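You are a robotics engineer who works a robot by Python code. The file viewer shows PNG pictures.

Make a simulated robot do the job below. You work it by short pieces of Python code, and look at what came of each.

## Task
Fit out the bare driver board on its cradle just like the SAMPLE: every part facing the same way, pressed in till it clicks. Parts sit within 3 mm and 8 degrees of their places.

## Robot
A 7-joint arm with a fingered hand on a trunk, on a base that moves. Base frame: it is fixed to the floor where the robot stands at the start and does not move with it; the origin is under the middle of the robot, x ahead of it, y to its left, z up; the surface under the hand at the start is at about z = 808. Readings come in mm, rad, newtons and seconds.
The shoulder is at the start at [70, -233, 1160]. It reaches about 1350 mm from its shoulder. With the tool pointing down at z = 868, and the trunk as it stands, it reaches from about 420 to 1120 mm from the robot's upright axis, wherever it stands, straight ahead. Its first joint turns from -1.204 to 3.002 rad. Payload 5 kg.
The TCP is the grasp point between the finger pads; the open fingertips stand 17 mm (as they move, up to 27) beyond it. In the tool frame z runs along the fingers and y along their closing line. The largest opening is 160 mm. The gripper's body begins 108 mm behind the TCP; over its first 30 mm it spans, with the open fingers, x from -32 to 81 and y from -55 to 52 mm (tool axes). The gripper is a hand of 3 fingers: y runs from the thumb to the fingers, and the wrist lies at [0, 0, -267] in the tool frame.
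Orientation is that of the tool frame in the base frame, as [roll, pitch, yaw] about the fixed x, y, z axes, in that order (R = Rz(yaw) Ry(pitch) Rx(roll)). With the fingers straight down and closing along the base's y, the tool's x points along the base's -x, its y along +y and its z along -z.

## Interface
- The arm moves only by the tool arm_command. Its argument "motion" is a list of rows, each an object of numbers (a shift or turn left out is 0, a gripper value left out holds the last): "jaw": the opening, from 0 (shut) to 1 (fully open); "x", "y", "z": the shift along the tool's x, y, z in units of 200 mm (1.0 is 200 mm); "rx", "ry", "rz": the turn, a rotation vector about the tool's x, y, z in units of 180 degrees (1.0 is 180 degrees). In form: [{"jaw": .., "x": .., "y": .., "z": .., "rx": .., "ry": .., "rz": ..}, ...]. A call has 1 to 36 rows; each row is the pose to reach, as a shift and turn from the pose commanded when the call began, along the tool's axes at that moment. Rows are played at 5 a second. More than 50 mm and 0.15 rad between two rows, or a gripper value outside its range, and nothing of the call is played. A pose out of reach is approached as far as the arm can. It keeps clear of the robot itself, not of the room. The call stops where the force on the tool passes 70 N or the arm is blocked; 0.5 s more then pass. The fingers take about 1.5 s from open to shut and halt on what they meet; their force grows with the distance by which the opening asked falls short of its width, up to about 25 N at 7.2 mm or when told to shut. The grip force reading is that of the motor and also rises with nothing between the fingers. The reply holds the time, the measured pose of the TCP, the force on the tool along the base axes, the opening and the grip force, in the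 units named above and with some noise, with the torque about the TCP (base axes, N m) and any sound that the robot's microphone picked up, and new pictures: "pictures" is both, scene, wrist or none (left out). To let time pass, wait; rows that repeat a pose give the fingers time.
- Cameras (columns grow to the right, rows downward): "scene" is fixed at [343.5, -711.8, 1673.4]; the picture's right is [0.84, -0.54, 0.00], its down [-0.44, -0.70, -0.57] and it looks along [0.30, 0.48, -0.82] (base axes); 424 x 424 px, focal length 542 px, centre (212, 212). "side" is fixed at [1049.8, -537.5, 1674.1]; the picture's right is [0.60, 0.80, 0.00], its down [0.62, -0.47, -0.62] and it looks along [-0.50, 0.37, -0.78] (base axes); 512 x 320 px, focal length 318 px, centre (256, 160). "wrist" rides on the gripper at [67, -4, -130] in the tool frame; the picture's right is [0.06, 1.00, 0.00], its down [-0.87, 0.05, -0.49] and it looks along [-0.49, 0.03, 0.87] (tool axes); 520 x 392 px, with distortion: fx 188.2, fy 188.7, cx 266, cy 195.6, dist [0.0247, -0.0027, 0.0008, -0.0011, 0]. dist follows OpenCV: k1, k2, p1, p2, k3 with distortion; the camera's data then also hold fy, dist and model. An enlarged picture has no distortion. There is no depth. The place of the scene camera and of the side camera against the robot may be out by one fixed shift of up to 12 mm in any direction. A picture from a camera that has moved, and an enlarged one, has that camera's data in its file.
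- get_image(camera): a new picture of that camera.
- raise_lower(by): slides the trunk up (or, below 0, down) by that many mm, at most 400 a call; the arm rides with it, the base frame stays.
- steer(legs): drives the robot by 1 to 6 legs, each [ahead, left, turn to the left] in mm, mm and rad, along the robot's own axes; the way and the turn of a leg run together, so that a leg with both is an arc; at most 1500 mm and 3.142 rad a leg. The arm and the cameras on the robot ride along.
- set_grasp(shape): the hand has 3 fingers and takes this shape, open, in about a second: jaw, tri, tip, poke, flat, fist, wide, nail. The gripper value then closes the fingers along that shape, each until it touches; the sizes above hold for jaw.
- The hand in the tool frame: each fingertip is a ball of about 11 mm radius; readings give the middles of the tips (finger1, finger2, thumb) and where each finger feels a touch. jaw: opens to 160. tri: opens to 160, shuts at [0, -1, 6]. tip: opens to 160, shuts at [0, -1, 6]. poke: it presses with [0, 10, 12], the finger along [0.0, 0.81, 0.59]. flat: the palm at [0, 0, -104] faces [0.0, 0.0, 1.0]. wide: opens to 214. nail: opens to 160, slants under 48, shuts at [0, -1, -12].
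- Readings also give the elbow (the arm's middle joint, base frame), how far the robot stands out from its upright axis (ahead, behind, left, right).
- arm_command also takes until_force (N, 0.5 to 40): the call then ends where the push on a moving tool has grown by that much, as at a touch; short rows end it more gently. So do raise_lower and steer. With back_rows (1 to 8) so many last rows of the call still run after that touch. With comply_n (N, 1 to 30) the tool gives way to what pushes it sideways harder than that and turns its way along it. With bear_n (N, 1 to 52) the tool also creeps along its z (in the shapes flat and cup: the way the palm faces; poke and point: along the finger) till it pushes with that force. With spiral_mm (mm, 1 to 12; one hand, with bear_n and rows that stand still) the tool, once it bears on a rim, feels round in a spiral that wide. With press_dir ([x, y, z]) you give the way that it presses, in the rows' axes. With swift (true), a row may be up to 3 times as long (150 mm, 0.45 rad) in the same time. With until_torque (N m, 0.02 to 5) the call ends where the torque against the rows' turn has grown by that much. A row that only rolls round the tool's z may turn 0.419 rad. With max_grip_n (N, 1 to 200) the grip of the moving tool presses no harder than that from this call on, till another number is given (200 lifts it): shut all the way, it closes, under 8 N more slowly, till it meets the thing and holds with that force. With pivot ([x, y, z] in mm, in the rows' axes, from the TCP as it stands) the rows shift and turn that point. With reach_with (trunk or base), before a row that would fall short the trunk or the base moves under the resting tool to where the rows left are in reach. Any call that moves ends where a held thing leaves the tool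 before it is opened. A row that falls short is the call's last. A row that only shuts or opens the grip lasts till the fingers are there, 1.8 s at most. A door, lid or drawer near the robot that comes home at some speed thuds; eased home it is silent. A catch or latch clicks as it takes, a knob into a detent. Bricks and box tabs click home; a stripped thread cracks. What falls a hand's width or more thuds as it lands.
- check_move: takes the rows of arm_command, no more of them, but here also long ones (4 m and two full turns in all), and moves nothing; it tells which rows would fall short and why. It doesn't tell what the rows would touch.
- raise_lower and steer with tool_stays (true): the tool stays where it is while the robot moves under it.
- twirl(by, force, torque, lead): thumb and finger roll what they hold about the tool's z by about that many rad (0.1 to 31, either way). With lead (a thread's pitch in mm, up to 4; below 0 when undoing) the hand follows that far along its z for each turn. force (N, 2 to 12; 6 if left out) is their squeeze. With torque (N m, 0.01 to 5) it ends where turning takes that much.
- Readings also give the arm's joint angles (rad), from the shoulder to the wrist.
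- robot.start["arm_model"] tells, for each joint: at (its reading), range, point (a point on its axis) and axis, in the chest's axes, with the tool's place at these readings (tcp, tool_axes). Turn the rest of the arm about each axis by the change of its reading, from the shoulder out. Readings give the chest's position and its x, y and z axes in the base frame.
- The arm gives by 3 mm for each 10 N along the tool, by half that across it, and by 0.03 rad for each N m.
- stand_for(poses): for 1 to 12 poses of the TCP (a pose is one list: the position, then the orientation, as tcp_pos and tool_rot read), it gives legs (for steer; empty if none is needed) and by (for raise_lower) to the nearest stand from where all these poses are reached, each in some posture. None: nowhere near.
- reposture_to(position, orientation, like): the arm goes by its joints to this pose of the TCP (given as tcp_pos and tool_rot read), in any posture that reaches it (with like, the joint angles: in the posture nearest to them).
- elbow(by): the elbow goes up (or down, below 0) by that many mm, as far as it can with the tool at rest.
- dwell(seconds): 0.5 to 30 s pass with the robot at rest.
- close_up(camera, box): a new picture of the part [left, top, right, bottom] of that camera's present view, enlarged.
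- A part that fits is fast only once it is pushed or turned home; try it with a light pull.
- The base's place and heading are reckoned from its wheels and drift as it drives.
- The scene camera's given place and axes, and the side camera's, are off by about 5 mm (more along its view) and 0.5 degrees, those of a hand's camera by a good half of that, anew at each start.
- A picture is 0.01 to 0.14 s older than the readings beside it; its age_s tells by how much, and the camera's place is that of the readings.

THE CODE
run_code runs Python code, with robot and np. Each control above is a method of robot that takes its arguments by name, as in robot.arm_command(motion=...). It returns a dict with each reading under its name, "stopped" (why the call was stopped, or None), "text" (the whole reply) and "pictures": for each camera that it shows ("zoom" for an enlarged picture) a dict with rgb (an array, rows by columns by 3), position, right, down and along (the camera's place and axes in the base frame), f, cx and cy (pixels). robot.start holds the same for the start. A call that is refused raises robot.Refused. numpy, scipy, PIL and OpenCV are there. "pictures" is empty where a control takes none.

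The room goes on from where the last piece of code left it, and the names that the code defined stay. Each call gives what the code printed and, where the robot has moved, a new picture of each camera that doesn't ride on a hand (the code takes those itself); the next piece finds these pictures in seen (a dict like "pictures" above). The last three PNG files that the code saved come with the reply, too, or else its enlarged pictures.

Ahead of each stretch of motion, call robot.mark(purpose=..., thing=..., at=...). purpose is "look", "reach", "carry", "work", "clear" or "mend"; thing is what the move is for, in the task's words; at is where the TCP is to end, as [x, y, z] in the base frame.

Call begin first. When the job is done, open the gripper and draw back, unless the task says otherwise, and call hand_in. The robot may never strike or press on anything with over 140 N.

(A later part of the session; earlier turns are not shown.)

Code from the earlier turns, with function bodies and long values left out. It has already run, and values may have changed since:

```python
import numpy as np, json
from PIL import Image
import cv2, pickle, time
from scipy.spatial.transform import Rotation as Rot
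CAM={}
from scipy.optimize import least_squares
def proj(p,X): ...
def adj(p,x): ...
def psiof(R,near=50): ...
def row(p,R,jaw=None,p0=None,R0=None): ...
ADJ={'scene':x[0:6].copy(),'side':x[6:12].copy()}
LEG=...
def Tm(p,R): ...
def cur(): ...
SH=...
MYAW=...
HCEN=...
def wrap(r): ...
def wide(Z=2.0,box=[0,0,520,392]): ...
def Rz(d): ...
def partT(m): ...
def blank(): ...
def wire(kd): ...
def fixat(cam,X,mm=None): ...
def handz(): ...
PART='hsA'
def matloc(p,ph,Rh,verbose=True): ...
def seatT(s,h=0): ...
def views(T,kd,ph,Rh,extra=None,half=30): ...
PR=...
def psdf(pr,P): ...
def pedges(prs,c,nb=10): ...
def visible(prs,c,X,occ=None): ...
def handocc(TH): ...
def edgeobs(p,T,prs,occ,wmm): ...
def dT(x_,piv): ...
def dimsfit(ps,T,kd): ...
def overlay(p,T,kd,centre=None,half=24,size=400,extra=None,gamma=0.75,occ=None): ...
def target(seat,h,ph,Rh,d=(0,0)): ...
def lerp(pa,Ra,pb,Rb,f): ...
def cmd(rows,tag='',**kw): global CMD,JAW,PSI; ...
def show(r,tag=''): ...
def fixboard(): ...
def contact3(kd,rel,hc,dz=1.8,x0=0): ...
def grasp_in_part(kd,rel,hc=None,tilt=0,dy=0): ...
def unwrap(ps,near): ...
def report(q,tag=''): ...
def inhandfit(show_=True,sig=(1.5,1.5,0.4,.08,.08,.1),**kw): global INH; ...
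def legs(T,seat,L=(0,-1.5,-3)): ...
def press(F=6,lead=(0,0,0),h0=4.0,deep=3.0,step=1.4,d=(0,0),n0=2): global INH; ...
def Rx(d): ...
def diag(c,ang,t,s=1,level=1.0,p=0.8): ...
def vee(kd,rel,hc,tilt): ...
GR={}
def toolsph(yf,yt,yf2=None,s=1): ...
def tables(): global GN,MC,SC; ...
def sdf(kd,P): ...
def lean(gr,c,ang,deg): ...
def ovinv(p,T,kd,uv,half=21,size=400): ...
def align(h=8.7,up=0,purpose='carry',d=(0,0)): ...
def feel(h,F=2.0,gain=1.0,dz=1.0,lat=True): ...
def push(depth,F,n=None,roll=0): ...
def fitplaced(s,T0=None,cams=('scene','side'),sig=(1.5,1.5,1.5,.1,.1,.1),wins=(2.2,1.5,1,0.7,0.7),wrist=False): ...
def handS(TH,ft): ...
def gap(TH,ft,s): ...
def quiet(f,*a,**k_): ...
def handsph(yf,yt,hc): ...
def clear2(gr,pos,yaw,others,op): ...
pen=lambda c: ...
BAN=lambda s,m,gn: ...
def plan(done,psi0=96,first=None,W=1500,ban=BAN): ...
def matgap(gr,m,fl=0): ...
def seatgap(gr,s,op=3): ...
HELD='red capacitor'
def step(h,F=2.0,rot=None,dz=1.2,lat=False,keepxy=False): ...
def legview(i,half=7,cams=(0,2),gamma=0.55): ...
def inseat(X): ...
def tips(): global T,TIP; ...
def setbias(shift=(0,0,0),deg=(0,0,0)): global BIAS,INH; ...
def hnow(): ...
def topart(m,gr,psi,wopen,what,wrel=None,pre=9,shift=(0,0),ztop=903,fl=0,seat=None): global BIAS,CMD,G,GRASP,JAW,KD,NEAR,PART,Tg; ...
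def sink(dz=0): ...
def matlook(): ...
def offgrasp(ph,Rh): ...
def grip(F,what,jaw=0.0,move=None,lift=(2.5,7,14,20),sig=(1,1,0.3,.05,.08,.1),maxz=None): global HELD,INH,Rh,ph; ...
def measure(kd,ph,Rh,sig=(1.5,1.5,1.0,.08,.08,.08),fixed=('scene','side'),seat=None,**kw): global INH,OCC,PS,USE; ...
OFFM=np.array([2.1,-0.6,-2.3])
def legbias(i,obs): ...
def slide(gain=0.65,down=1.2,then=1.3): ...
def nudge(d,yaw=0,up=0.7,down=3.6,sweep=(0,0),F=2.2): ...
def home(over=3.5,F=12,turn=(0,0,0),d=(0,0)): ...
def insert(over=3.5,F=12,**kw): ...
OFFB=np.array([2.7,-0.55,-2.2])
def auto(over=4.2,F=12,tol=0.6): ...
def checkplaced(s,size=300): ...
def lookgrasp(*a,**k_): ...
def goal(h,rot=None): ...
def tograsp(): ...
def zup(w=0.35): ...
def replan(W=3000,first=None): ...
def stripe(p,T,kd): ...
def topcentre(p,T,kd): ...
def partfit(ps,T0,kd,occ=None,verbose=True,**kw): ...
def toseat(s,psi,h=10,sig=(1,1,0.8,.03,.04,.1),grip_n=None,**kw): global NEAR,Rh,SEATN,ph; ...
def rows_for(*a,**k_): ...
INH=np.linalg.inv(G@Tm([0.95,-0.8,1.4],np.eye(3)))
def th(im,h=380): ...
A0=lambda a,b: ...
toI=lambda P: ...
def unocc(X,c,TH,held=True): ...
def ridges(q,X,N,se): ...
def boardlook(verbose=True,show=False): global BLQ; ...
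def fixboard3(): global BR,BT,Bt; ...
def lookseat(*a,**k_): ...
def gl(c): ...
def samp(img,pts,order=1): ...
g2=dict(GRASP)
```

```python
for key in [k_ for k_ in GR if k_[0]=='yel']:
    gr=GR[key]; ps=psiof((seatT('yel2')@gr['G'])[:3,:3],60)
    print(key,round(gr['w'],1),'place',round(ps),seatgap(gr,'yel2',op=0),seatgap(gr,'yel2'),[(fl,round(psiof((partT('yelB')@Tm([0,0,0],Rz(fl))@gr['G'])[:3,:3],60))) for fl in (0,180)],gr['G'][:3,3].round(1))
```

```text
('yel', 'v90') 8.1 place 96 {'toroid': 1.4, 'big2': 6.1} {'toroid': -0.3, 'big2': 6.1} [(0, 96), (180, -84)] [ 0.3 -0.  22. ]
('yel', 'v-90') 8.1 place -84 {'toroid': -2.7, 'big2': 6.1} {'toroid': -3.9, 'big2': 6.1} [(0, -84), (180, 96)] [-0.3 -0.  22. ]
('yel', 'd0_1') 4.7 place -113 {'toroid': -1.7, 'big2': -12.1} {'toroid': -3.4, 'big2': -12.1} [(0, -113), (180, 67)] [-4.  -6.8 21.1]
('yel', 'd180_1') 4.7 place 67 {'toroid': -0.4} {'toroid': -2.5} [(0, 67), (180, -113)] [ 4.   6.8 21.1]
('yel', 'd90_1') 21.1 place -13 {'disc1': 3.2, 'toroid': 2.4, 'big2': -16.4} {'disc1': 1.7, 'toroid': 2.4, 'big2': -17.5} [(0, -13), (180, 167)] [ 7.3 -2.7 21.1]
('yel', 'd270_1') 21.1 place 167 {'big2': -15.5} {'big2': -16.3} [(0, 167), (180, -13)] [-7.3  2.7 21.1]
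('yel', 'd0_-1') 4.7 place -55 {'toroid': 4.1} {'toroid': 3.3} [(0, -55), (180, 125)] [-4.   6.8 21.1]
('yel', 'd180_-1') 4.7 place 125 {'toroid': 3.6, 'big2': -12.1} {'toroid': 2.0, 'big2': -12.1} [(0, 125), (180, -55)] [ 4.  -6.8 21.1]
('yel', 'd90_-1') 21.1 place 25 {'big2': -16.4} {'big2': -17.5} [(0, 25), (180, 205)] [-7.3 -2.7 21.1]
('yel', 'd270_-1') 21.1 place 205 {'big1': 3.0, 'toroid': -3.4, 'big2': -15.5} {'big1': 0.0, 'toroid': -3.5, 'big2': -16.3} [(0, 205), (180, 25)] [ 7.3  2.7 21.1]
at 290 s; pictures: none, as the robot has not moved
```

```python
def lean(gr,c,ax,deg):
    g_=dict(gr); g_['G']=dT(np.r_[0,0,0,np.radians(deg)*np.array(ax,float)],np.array(c,float))@gr['G']; return g_
res=[]
for db in (0,1.5,3):
  for cz in (16,17):
    for ra in (-12,-6,0,6,12):
      for rb in (-6,-3,0):
        c=(0,db,cz); gr=lean(lean(diag(c,0,11,-1),c,(1,0,0),ra),c,(0,1,0),rb)
        Gm=gr['G']; tz=[(Gm@[x_,y_,z_,1])[2] for x_,y_,z_ in ((-15,gr['yf'],6),(15,gr['yf']-4,6),(0,gr['yt'],4.2))]
        res.append((min(seatgap(gr,'yel2').values(),default=7),db,cz,ra,rb,np.round(tz,1)))
res.sort(key=lambda x:-x[0])
for x_ in res[:14]: print(x_)
print([x_ for x_ in res if x_[3]==0 and x_[4]==0])
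```

```text
(7, 3, 16, -12, -6, array([17.5, 10.4, 14.3]))
(7, 3, 16, -6, -6, array([17.5, 12.9, 14.3]))
(7, 3, 17, -12, -6, array([18.5, 11.4, 15.3]))
(7, 3, 17, -6, -6, array([18.5, 13.9, 15.3]))
(7, 3, 17, 0, -6, array([18.5, 16.4, 15.3]))
(6.9, 3, 17, 6, -6, array([18.5, 18.9, 15.3]))
(6.8, 1.5, 17, -12, -6, array([18.5, 11.4, 15.3]))
(6.8, 3, 16, 0, -6, array([17.5, 15.4, 14.3]))
(6.7, 3, 17, -12, -3, array([17.8, 11.5, 16.1]))
(6.6, 1.5, 17, -6, -6, array([18.5, 13.9, 15.3]))
(6.6, 3, 17, 12, -6, array([18.5, 21.4, 15.3]))
(6.5, 1.5, 16, -12, -6, array([17.5, 10.4, 14.3]))
(6.5, 1.5, 17, 0, -6, array([18.5, 16.4, 15.3]))
(6.5, 3, 16, -12, -3, array([16.8, 10.5, 15.1]))
[(5.3, 3, 17, 0, 0, array([17. , 16.7, 17. ])), (4.9, 3, 16, 0, 0, array([16. , 15.7, 16. ])), (4.4, 1.5, 17, 0, 0, array([17. , 16.7, 17. ])), (4.0, 1.5, 16, 0, 0, array([16. , 15.7, 16. ])), (3.6, 0, 17, 0, 0, array([17. , 16.7, 17. ])), (3.2, 0, 16, 0, 0, array([16. , 15.7, 16. ]))]
at 290 s; pictures: none, as the robot has not moved
```

```python
c_=(0,2,17); gr=lean(diag(c_,0,11,-1),c_,(0,1,0),-4)
topart('yelB',gr,-55,gr['w']+11,'second yellow capacitor on the mat',wrel=19.5,seat='yel2',shift=(0,-0.4))
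```

```text
gaps mat {} seat {'toroid': 6.0} w 4.9
[let go n=2] t=291.2 p=[552.7, -79.1, 867.6] F=[-0.4, -0.6, 0.8] w=18.7 gf=0.0 
[to yelB n=15] t=294.5 p=[697.5, -436.6, 843.6] F=[0.3, -0.3, 0.8] w=17.4 gf=0.1 
   off the grasp (tool) [-1.88  0.03 -8.72] [ 0.003  0.002 -0.002] t-c [ 2.1 -1.9 -3.2]
at 295 s; pictures: scene, side, a.png
```

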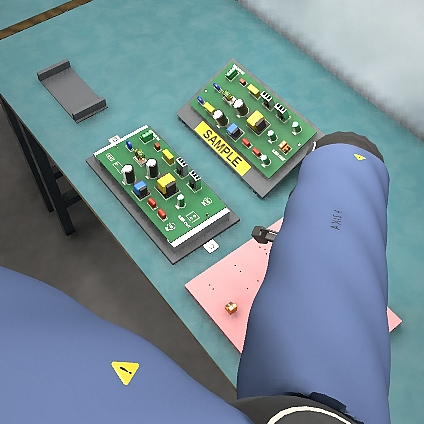

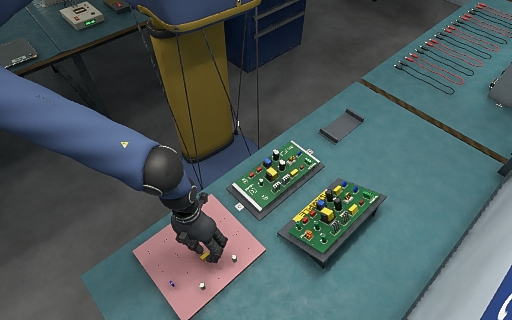

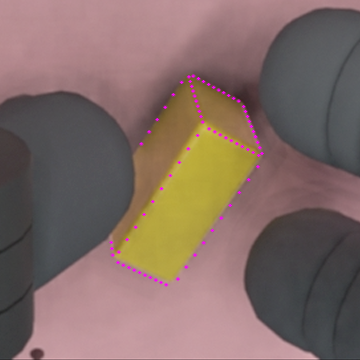

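```python
OFFM[2]=-3.2; sink(); checkplaced('big2')
```

```text
[sink n=3] t=295.4 p=[698.6, -432.6, 835.7] F=[-0.5, 0.5, 0.7] w=17.5 gf=0.0 touch: [-, -, [6.8, -22.6, 18.6]]
   off the grasp (tool) [ 1.55  0.85 -0.46] [ 0.001  0.001 -0.002] t-c [ 1.9  0.5 -2.7]
   placed big2: off [ 0.1 -0.5 -0.2] deg [-1.  -0.1 -1.5] | board ([567, 595], array([ 0.85, -0.01,  0.05]), 0.06)
at 295 s; pictures: scene, side, a.png
```

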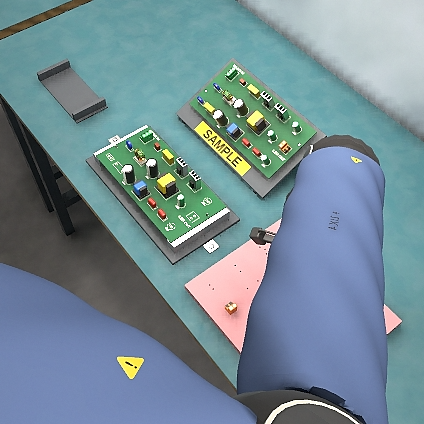

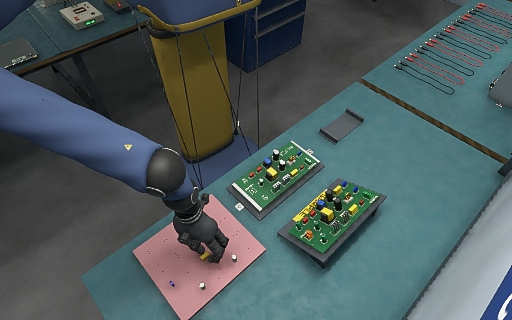

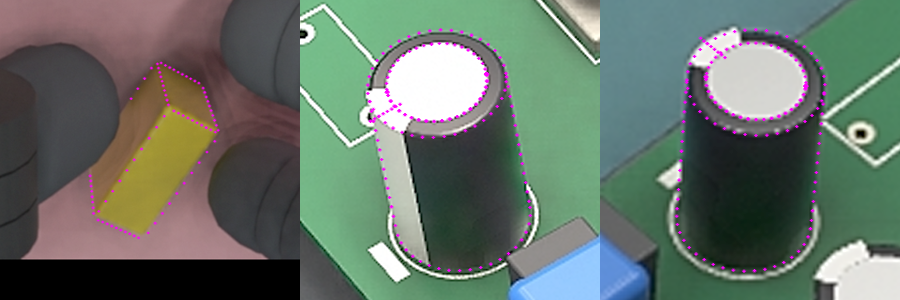

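```python
grip(8,'second yellow capacitor',jaw=0.5/160,move=(-1.2,-0.65,-0.4),maxz=1.8,lift=None,sig=(1,1,0.3,.02,.02,.06))
```

```text
[close* n=2] t=296.6 p=[699.1, -434.6, 836.1] F=[-0.1, 0.8, -0.6] w=4.9 gf=5.3 touch: [-, [-10.1, 3.8, 4.2], [-5.8, -5.9, 6.2]]
   off the grasp (tool) [ 0.42  0.04 -0.26] [ 0.001  0.    -0.002] t-c [ 1.8  0.5 -3.3]
   fit [61] med 0.15 shift [-0.82  0.27 -0.05] turn [ 0.3 -0.4 -2.4]
   tips [[15.3, 9.7, 6.4], [-15.5, 13.2, 5.9], [0.4, -15.6, 4.6]]
at 297 s; pictures: scene, side, a.png
```

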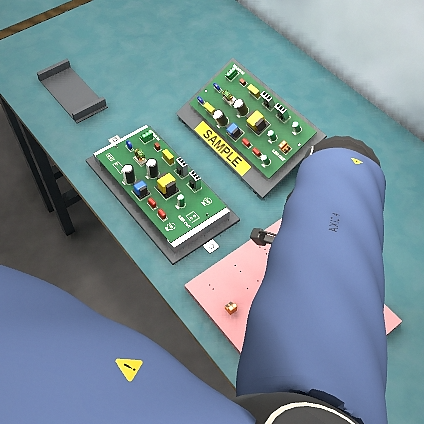

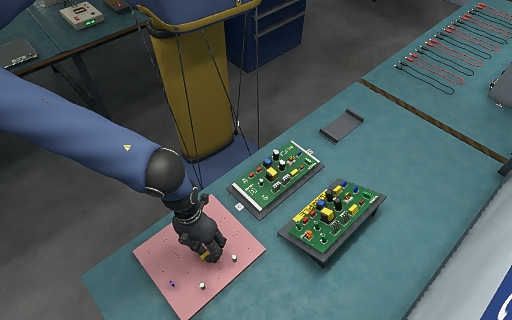

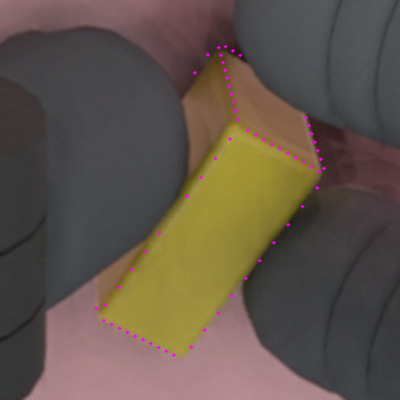

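```python
p0,R0=cur(); robot.mark(purpose='carry',thing=HELD,at=[float(v) for v in p0+[0,0,20]])
r=cmd([row(p0+[0,0,d],R0) for d in (2.5,7,14,20)],'lift'); Image.fromarray(inhandfit(sig=(1,1,0.3,.02,.02,.06),wins=(1.5,1,0.7,0.7))).save('a.png'); print(r['fingertips'])
g2=dict(GRASP); g2['G']=np.linalg.inv(INH); print(seatgap(g2,'yel2',op=0),seatgap(g2,'yel2'))
```

```text
[lift n=4] t=297.8 p=[699.4, -434.3, 856.0] F=[0.4, -0.6, -0.4] w=3.8 gf=8.2 touch: [-, [-11.1, 6.0, 5.0], [-5.4, -4.5, 5.1]]
   fit [28] med 0.07 shift [0.54 0.5  0.03] turn [-0.4 -0.1 -0. ]
[[15.0, 5.9, 4.3], [-15.1, 11.8, 6.4], [-0.1, -13.3, 4.3]]
{} {'toroid': 6.5}
at 298 s; pictures: scene, side, a.png
```

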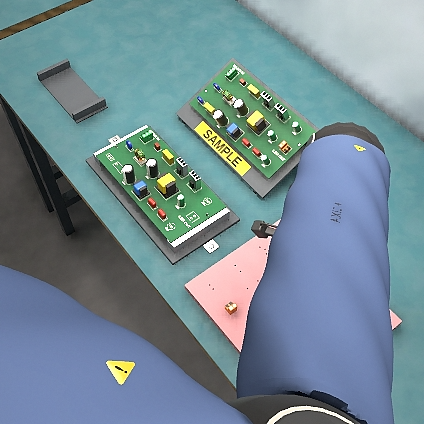

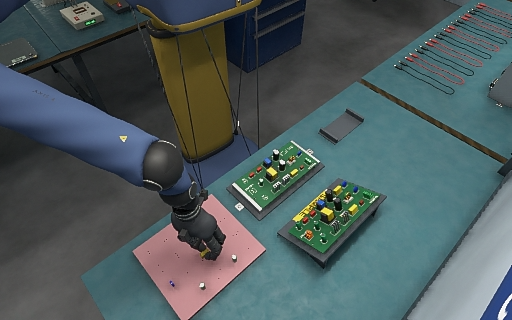

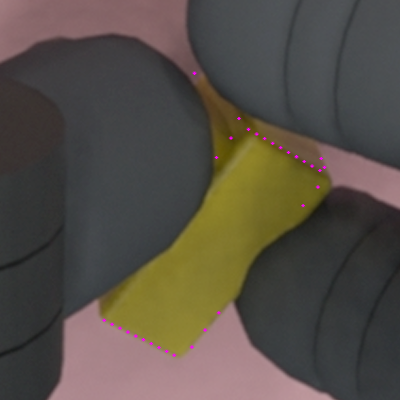

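```python
ph,Rh=matlook(); T=measure('yel',ph,Rh,sig=(1,1,0.8,.04,.04,.1),wins=(1.8,1.3,0.9,0.7,0.7))
E=np.linalg.inv(partT(PART))@T; print(E[:3,3].round(2),np.degrees(Rot.from_matrix(E[:3,:3]).as_rotvec()).round(1))
```

```text
fit [30, 59] med 0.12 shift [ 0.4  -0.03  0.05] turn [ 0.6  1.8 -3.1]
[ 0.95  1.1  20.34] [ 0.6  1.3 -5.4]
at 298 s; pictures: a.png
```

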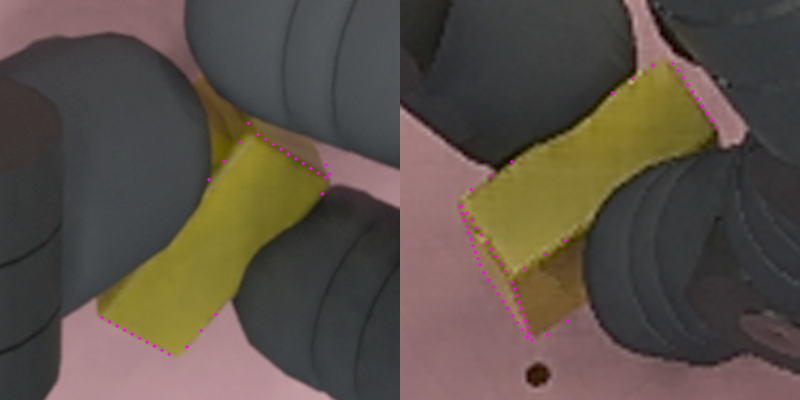

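```python
g2=dict(GRASP); g2['G']=np.linalg.inv(INH); sg=seatgap(g2,'yel2'); print(seatgap(g2,'yel2',op=0),sg); assert min(sg.values(),default=7)>4
toseat('yel2',-55,sig=(1,1,0.8,.03,.03,.08))
```

```text
{} {}
[carry n=16] t=301.8 p=[544.6, -29.6, 864.8] F=[0.9, -1.2, -0.2] w=3.5 gf=7.6 touch: [-, [-11.1, 4.7, 5.0], [-6.2, -4.7, 5.2]]
   board ([455, 544], array([ 0.84, -0.01,  0.05]), 0.06)
   fit [30, 60, 61] med 0.14 shift [-0.17 -0.54 -0.3 ] turn [ 0.8 -2.1 -0. ]
   base [ 1.14  0.29 10.45] deg [ 1.  -2.4 -0.1] | tips off [[1.4, 0.4], [1.4, 0.4]] | balls [17.9 18.  16.6] | t-c [ 3.6  0.8 -2.2]
at 302 s; pictures: scene, side, a.png
```

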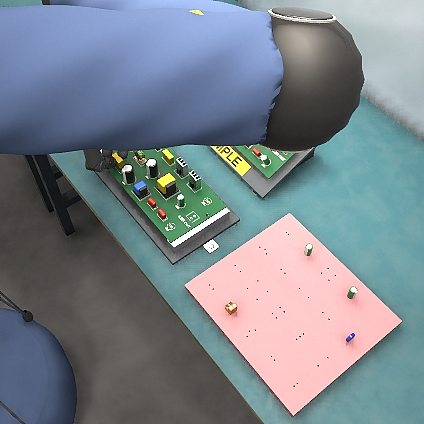

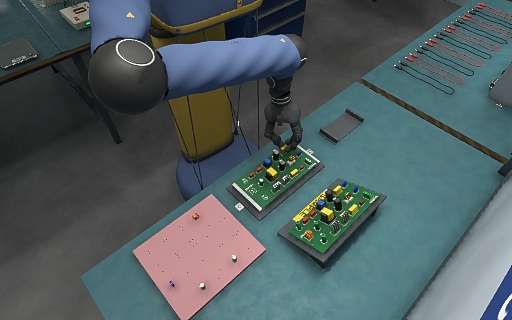

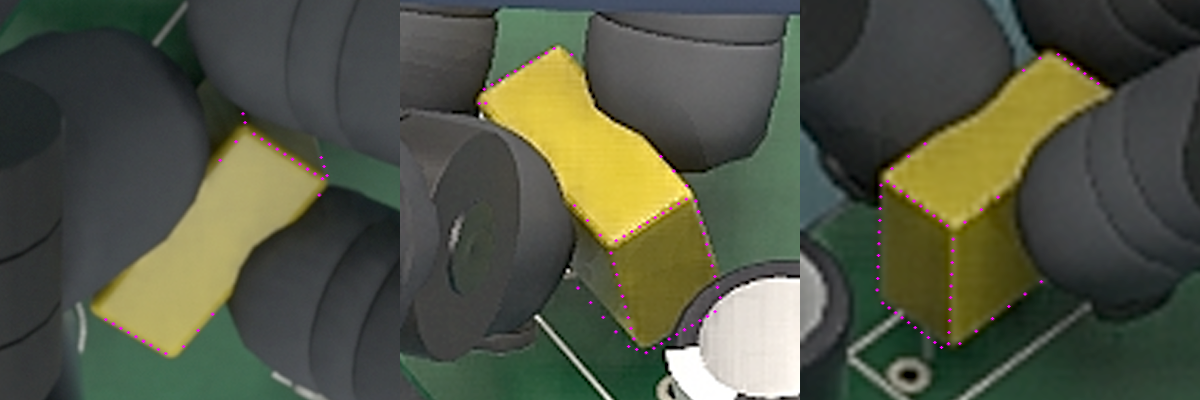

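```python
inv=legview(1,cams=(1,2))
```

```text
at 302 s; pictures: b.png
```

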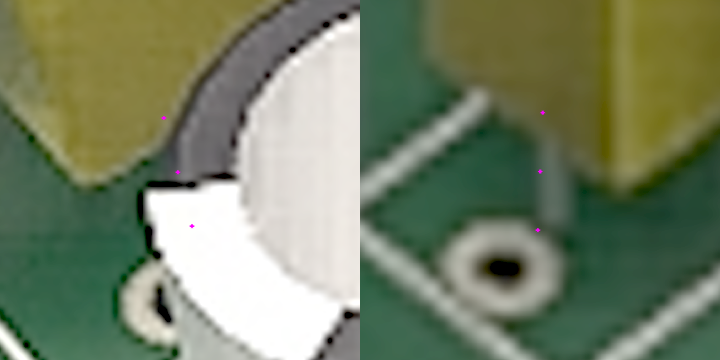

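```python
print(PR['yel'])
pz=[fixat(c,seatT('yel1')[:3,3]+[0,0,10]) for c in('scene','side')]
Image.fromarray(np.hstack([overlay(p_,seatT('yel1'),'yel',half=19,size=560) for p_ in pz])).save('a.png')
```

```text
[('b', [-5.4, 5.4, -12.9, 12.9, 0, 19.7], 0.6)]
at 302 s; pictures: a.png
```

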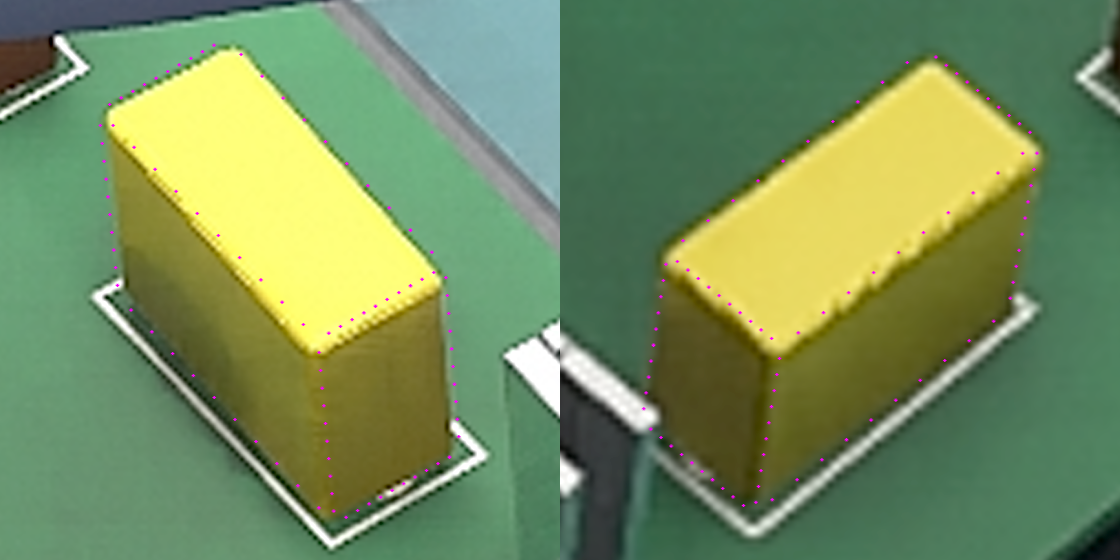

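```python
def fitdims(ps,T0,mkp,d0,sd):
    x=np.r_[d0,0,0,0]; x0=x.copy(); n=len(d0); sd=np.r_[sd,.3,.3,.02]; mT=lambda y:T0@Tm([y[n],y[n+1],0],Rz(np.degrees(y[n+2])))
    for wmm in (1.3,0.9,0.7,0.6):
        O=[edgeobs(p,mT(x),mkp(x[:n]),None,wmm) for p in ps]
        def e(y):
            T=mT(y); return np.concatenate([((proj(o['p'],pedges(mkp(y[:n]),o['c'])[0][o['idx']]@T[:3,:3].T+T[:3,3])-o['u'])*o['n']).sum(1)/o['ppm']*o['w'] for o in O])
        x=least_squares(lambda y:np.r_[e(y)/0.3,(y-x0)/sd],x,loss='soft_l1').x
    print(x.round(2),np.median(np.abs(e(x))).round(3)); return x[:n],mT(x)
for e_ in (0.6,0.95,1.3):
    mkp=lambda d:[('b',[-d[0],d[0],-d[1],d[1],d[2],d[3]],e_)]
    d_,T_=fitdims(pz,seatT('yel1'),mkp,[5.4,12.9,0,19.2],[.5,.5,.3,1])
e_=0.95; d_,T_=fitdims(pz,seatT('yel1'),mkp,[5.4,12.9,0,19.2],[.5,.5,.3,1]); PRold=PR['yel']; PR['yel']=mkp(d_)
Image.fromarray(np.hstack([overlay(p_,T_,'yel',half=19,size=560) for p_ in pz])).save('c.png')
lookseat(sig=(1,1,1,.04,.04,.08)); inv=legview(1,cams=(1,2))
```

```text
[ 5.42 12.92 -1.44 18.45  0.    0.14 -0.02] 0.151
[ 5.510e+00  1.303e+01 -1.550e+00  1.852e+01 -1.000e-02  1.600e-01
 -2.000e-02] 0.134
[ 5.50e+00  1.29e+01 -1.75e+00  1.92e+01  1.00e-02  1.00e-01 -3.00e-02] 0.075
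[ 5.510e+00  1.303e+01 -1.550e+00  1.852e+01 -1.000e-02  1.600e-01
 -2.000e-02] 0.134
   fit [30, 62, 60] med 0.12 shift [-0.02 -0.06  1.27] turn [-0.4 -1.6  0. ]
   base [ 1.47  0.1  11.73] deg [ 0.6 -4.  -0.1] | tips off [[2.0, 0.2], [1.9, 0.2]] | balls [17.  16.4 15.8] | t-c [ 3.6  0.8 -2.2]
at 302 s; pictures: c.png, a.png, b.png
```

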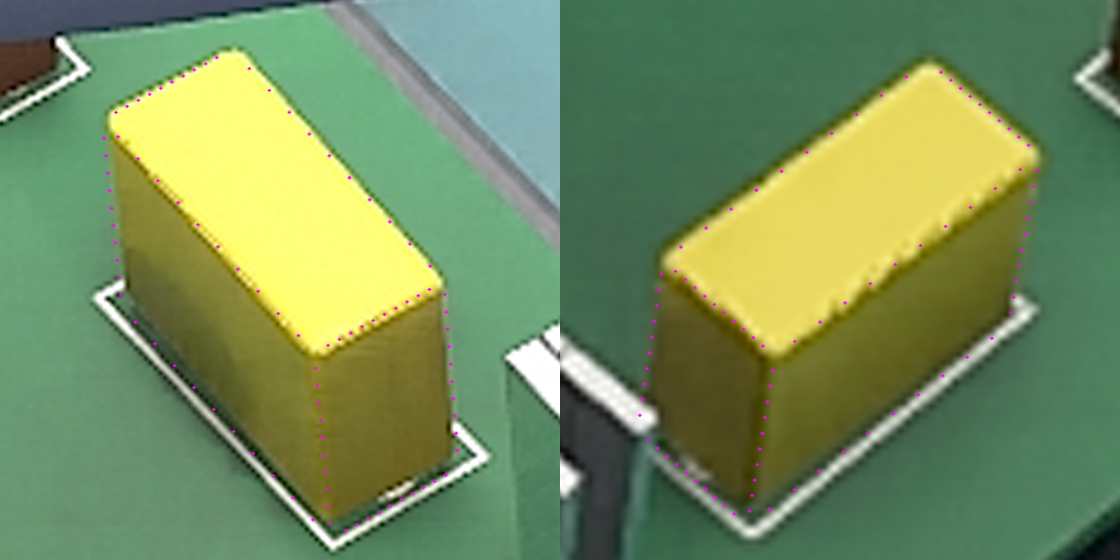

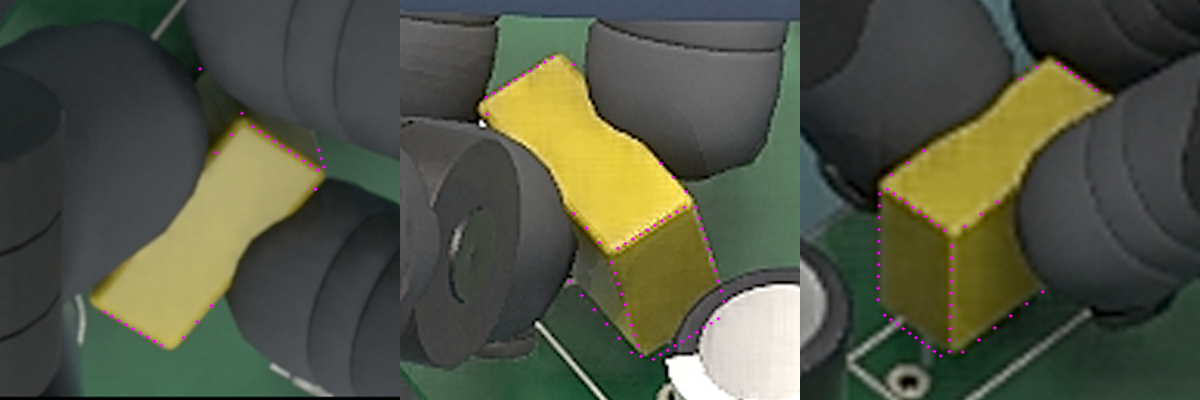

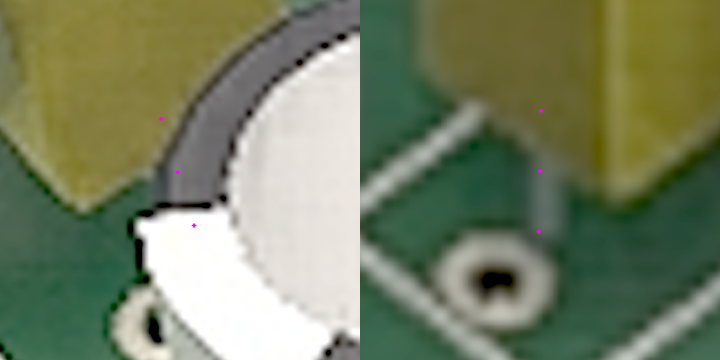

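```python
PR['yel']=[('b',[-5.5,5.5,-12.95,12.95,0,19.0],0.95)]
lookseat(sig=(1,1,1,.05,.05,.08)); inv=legview(1,cams=(1,2))
g2=dict(GRASP); g2['G']=np.linalg.inv(INH); print(seatgap(g2,'yel2',op=0),seatgap(g2,'yel2'))
```

```text
fit [32, 63, 60] med 0.11 shift [ 0.04 -0.05 -0.43] turn [ 0.4 -0.7 -0.2]
   base [ 1.72  0.15 11.33] deg [ 1.  -4.7 -0.3] | tips off [[2.3, 0.3], [2.2, 0.3]] | balls [17.4 16.6 16.4] | t-c [ 3.6  0.8 -2.2]
{} {}
at 302 s; pictures: a.png, b.png
```

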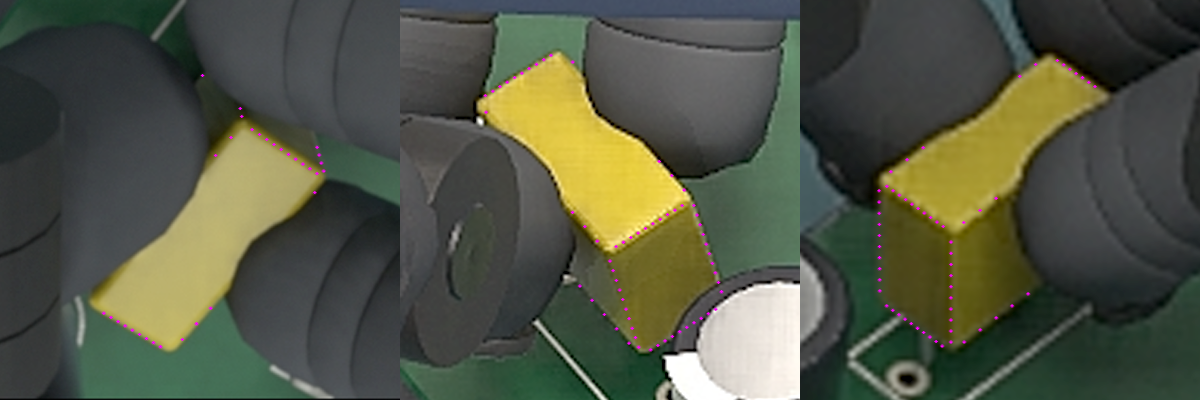

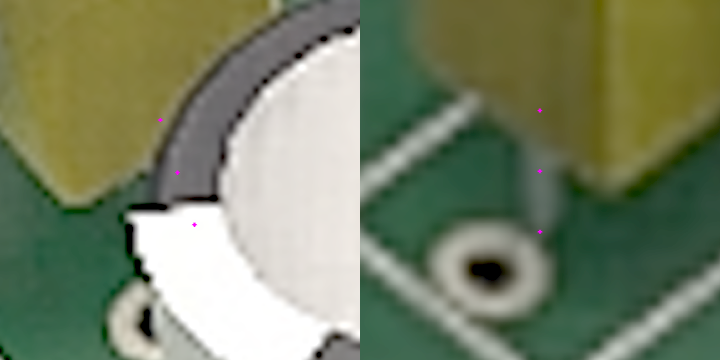

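```python
OFFB[:2]=[3.1,0.3]; step(8.0); inv=legview(1,cams=(1,2))
```

```text
[step n=4] t=303.0 p=[545.3, -30.9, 861.2] F=[0.1, 0.4, -0.6] w=3.5 gf=8.4 touch: [-, [-10.7, 5.6, 4.7], [-5.9, -5.6, 5.2]]
   fit [31, 59, 61] med 0.13 shift [ 0.01  0.05 -0.03] turn [-0.3 -0.1 -0. ]
   base [-0.51 -0.6   7.44] deg [-0.5  0.2  0.1] | tips off [[-0.5, -0.7], [-0.5, -0.7]] | balls [17.6 16.6 16.4] | t-c [ 2.9 -0.1 -2.9]
at 303 s; pictures: scene, side, a.png, b.png
```

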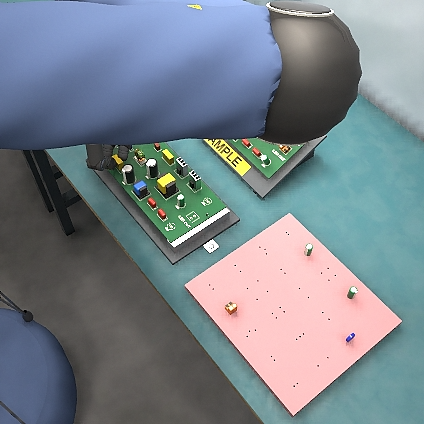

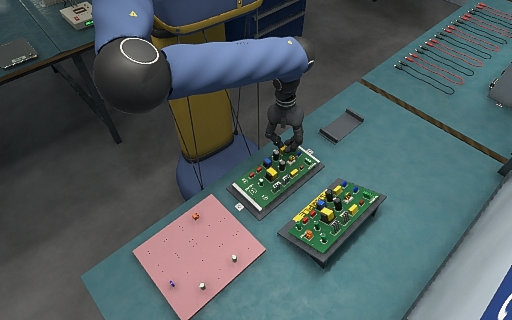

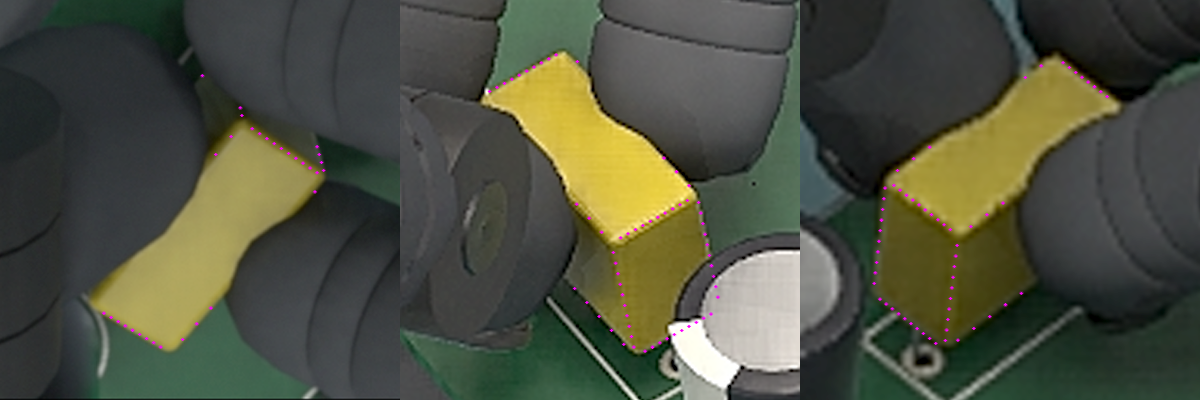

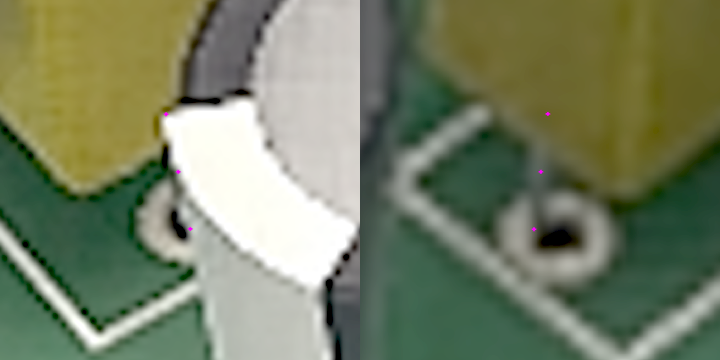

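```python
OFFB[:2]=[3.0,0.1]; ok=insert(3.8,12,lat=True)
```

```text
[step n=4] t=304.1 p=[545.2, -29.5, 857.2] F=[0.3, 0.2, -0.4] w=3.5 gf=7.9 touch: [-, [-10.9, 4.8, 5.0], [-6.1, -5.7, 4.5]]
   fit [31, 58, 61] med 0.14 shift [ 0.06  0.   -0.16] turn [ 0.  -0.   0.4]
   base [0.32 0.35 4.07] deg [-0.5  0.1  0.4] | tips off [[0.2, 0.3], [0.4, 0.3]] | balls [17.7 16.8 16.6] | t-c [ 3.2  0.4 -2.9]
[press n=6] t=305.7 p=[545.8, -29.8, 852.3] F=[1.4, -0.8, 8.2] w=3.7 gf=8.1 touch: [-, [-11.8, 5.1, 5.2], [-4.6, -4.6, 5.3]] | heard: snap
   SNAPPED
at 306 s; pictures: scene, side, a.png, z.png
```

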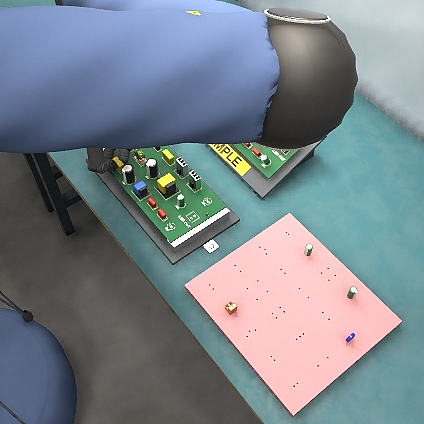

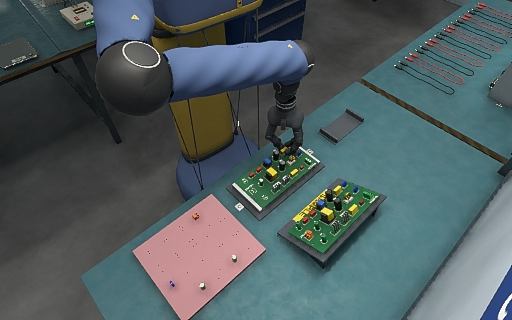

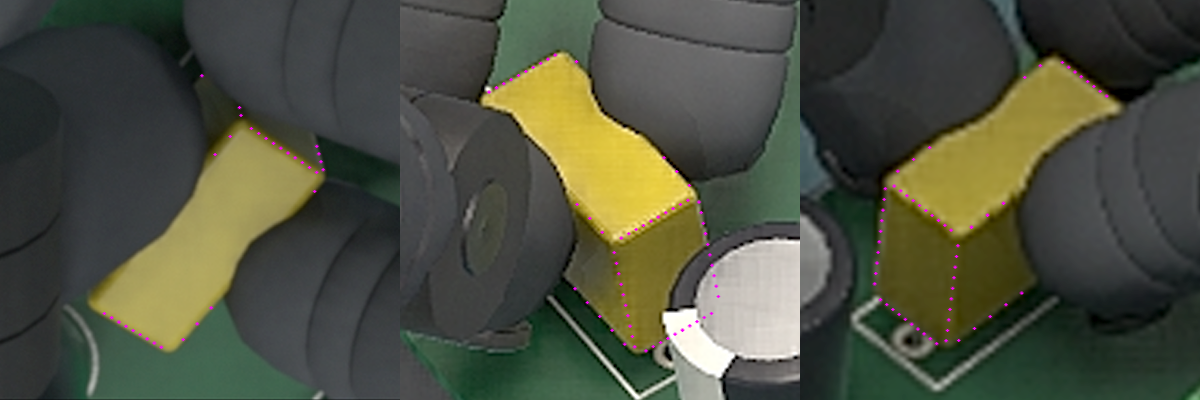

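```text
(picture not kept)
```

```python
print(SH['orange'],PR['orange'],LEG['orange'],MYAW['orange'],HCEN['orange'],SH['green'])
for key in [k_ for k_ in GR if k_[0]=='orange']:
    gr=GR[key]; ps=psiof((seatT('orange')@gr['G'])[:3,:3],60)
    print(key,round(gr['w'],1),'place',round(ps),seatgap(gr,'orange'),round(psiof((partT('orange')@gr['G'])[:3,:3],60)),gr['G'][:3,3].round(1))
pz=[fixat(c,partT('orange')[:3,3]+[0,0,8]) for c in('scene','side')]
Image.fromarray(np.hstack([overlay(p_,partT('orange'),'orange',half=19,size=460) for p_ in pz])).save('a.png')
Xs=np.array([760,-170,880.]); print(proj(adj(CAM['scene'],ADJ['scene']),Xs))
z1=robot.close_up(camera='scene',box=[250,112,320,182])['pictures']['zoom']['rgb']; z2=robot.close_up(camera='side',box=[280,210,365,263])['pictures']['zoom']['rgb']
Image.fromarray(np.hstack([z1,cv2.resize(z2,(678,424))])).save('b.png')
```

```text
[('b', -7.6, 7.6, 0, 8, 18.2), ('b', -7.6, 7.6, -8, 8, 10)] [('b', [-7.5, 7.5, 0.1, 7.9, 0, 18], 0.6), ('b', [-7.5, 7.5, -8, 8, 0, 9.7], 0.6)] [(3.81, 0), (-3.81, 0)] 180 12.8 [('b', -11.5, 11.5, -8, 0, 18.2), ('b', -11.5, 11.5, -8, 8, 10)]
('orange', 'd0_1') 9.4 place -109 {'pin1': 5.1} 71 [-3.5 -4.  20.5]
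('orange', 'd180_1') 9.4 place 71 {'sm2': -9.7, 'pin1': 3.5} -109 [ 3.5 10.  20.5]
('orange', 'd0_-1') 9.4 place -59 {'sm2': -9.7} 121 [-3.5 10.  20.5]
('orange', 'd180_-1') 9.4 place 121 {'pin1': 6.1} -59 [ 3.5 -4.  20.5]
[245.05627004 152.88072884]
at 306 s; pictures: a.png, b.png
```

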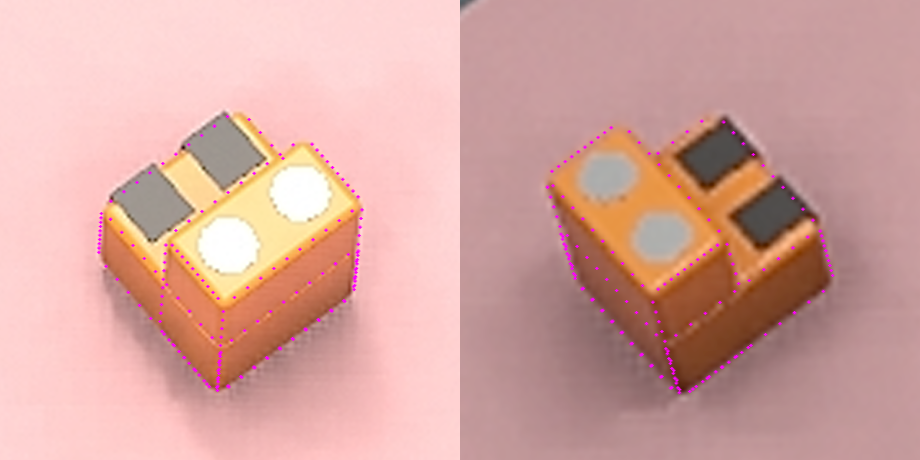

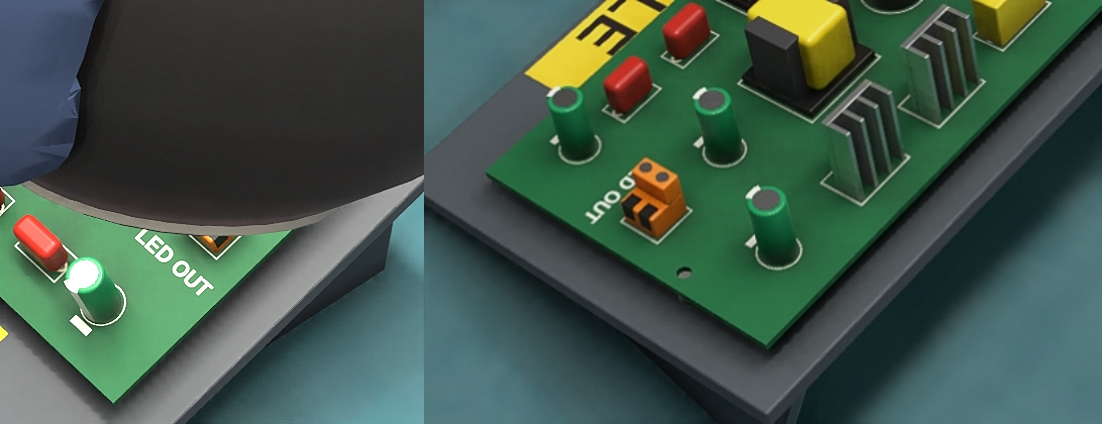

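```python
gr=diag((0,3.4,15.6),180,15.2,-1); OFFM[:2]=[2.2,-0.2]
topart('orange',gr,-59,gr['w']+10,'orange terminal on the mat',wrel=12,seat='orange',shift=(0.15,-0.1))
```

```text
gaps mat {} seat {'pin1': 6.5} w 9.7
[let go n=2] t=306.9 p=[545.8, -30.9, 852.2] F=[0.8, -0.9, 0.8] w=12.4 gf=0.1 touch: [-, -, [3.9, -19.3, 18.1]]
[to orange n=15] t=310.9 p=[575.9, -398.4, 841.1] F=[0.7, -0.4, -0.2] w=21.2 gf=0.1 
   off the grasp (tool) [-0.48  1.11 -6.3 ] [0.002 0.004 0.003] t-c [ 3.1 -0.2 -5.3]
at 311 s; pictures: scene, side, a.png
```

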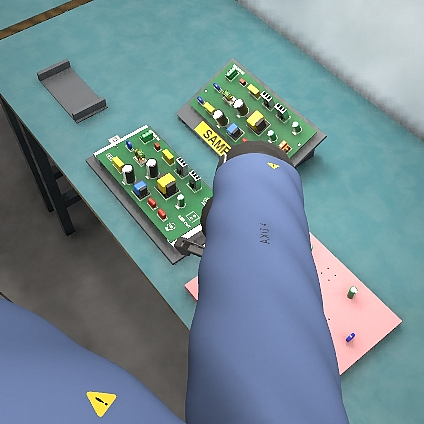

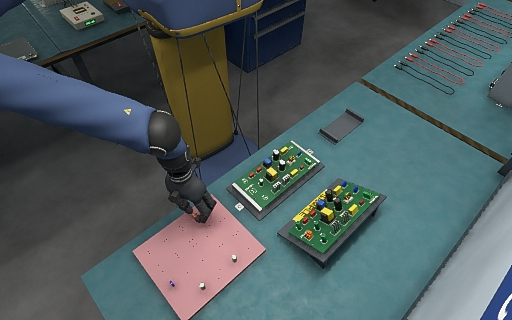

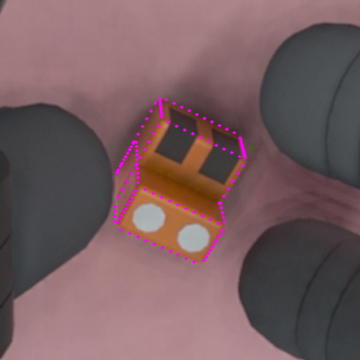

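```python
OFFM[2]=-4.5; sink(dz=0.3); checkplaced('yel2')
```

```text
[sink n=3] t=311.9 p=[575.1, -398.2, 834.0] F=[0.7, -0.1, 0.3] w=21.2 gf=0.2 
   off the grasp (tool) [ 0.63  1.06 -0.78] [0.002 0.004 0.002] t-c [ 3.3  0.8 -4.2]
   placed yel2: off [ 0.2  0.4 -0.4] deg [ 0.9 -0.5  0.7] | board ([528, 571], array([ 0.85, -0.01,  0.04]), 0.06)
at 312 s; pictures: scene, side, a.png
```

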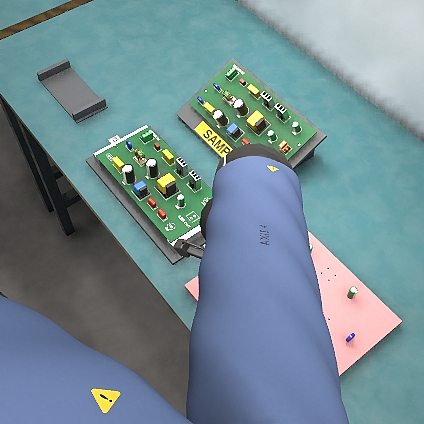

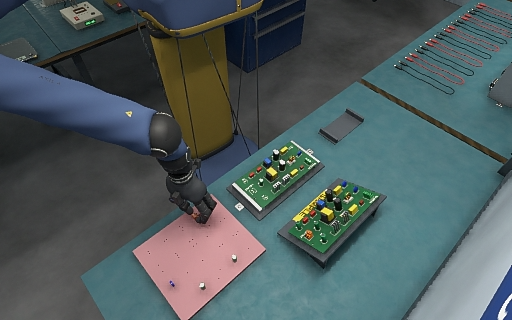

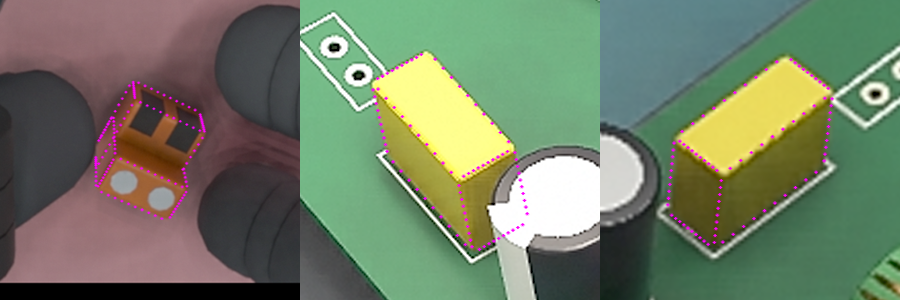

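```python
grip(8,'orange terminal',jaw=4.0/160,move=(-0.7,-0.9,0.5),maxz=1.6,sig=(1,1,0.3,.04,.04,.1))
```

```text
[close* n=2] t=313.4 p=[575.7, -397.2, 833.8] F=[1.1, -1.0, -0.2] w=10.2 gf=8.4 touch: [-, [-11.0, 8.2, 5.6], [-4.4, -6.5, 5.0]]
   off the grasp (tool) [-0.27  0.07  0.32] [0.002 0.004 0.003] t-c [ 3.4  0.6 -4.8]
   fit [43] med 0.16 shift [-0.3  -0.18 -0.01] turn [-0.   0.2 -1.9]
[lift n=4] t=314.6 p=[574.0, -399.6, 855.5] F=[0.6, 0.8, -0.4] w=10.0 gf=7.3 touch: [-, [-11.1, 7.9, 5.3], [-5.2, -5.9, 5.4]]
   fit [49] med 0.11 shift [-0.39 -0.06  0.01] turn [ 0.5 -0.2 -0.3]
   tips [[14.5, 11.0, 4.2], [-15.0, 14.8, 6.1], [0.1, -14.9, 3.7]]
at 315 s; pictures: scene, side, a.png
```

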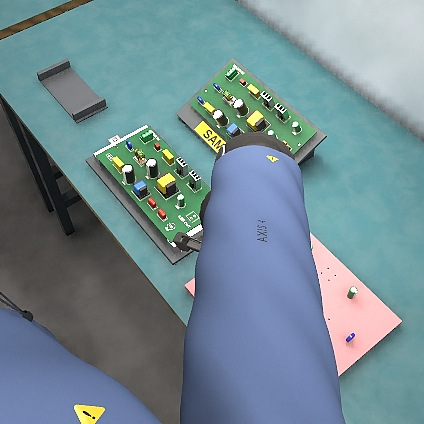

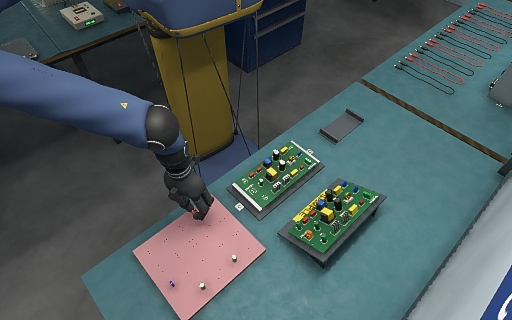

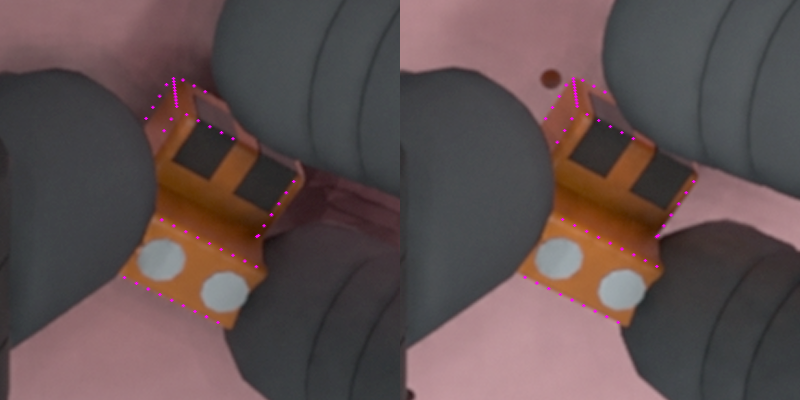

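```python
OFFB[2]=OFFM[2]=-3.3; toseat('orange',121,sig=(1,1,0.8,.04,.04,.08))
```

```text
[carry n=28] t=320.6 p=[620.1, -217.4, 861.7] F=[0.1, -0.2, 0.2] w=6.8 gf=8.3 touch: [-, [-10.7, 8.7, 6.2], [-4.6, -6.5, 4.7]]
   board ([144, 353], array([ 0.83, -0.01,  0.06]), 0.06)
   fit [35, 38] med 0.08 shift [-0.65 -0.14 -0.02] turn [-0.5 -1.5 -2.5]
   base [ 1.16 -0.96 10.02] deg [-0.4 -1.7 -2.5] | tips off [[1.4, -1.2], [1.4, -0.8]] | balls [16.1 15.5 15.5] | t-c [ 4.5 -0.5 -3.3]
at 321 s; pictures: scene, side, a.png
```

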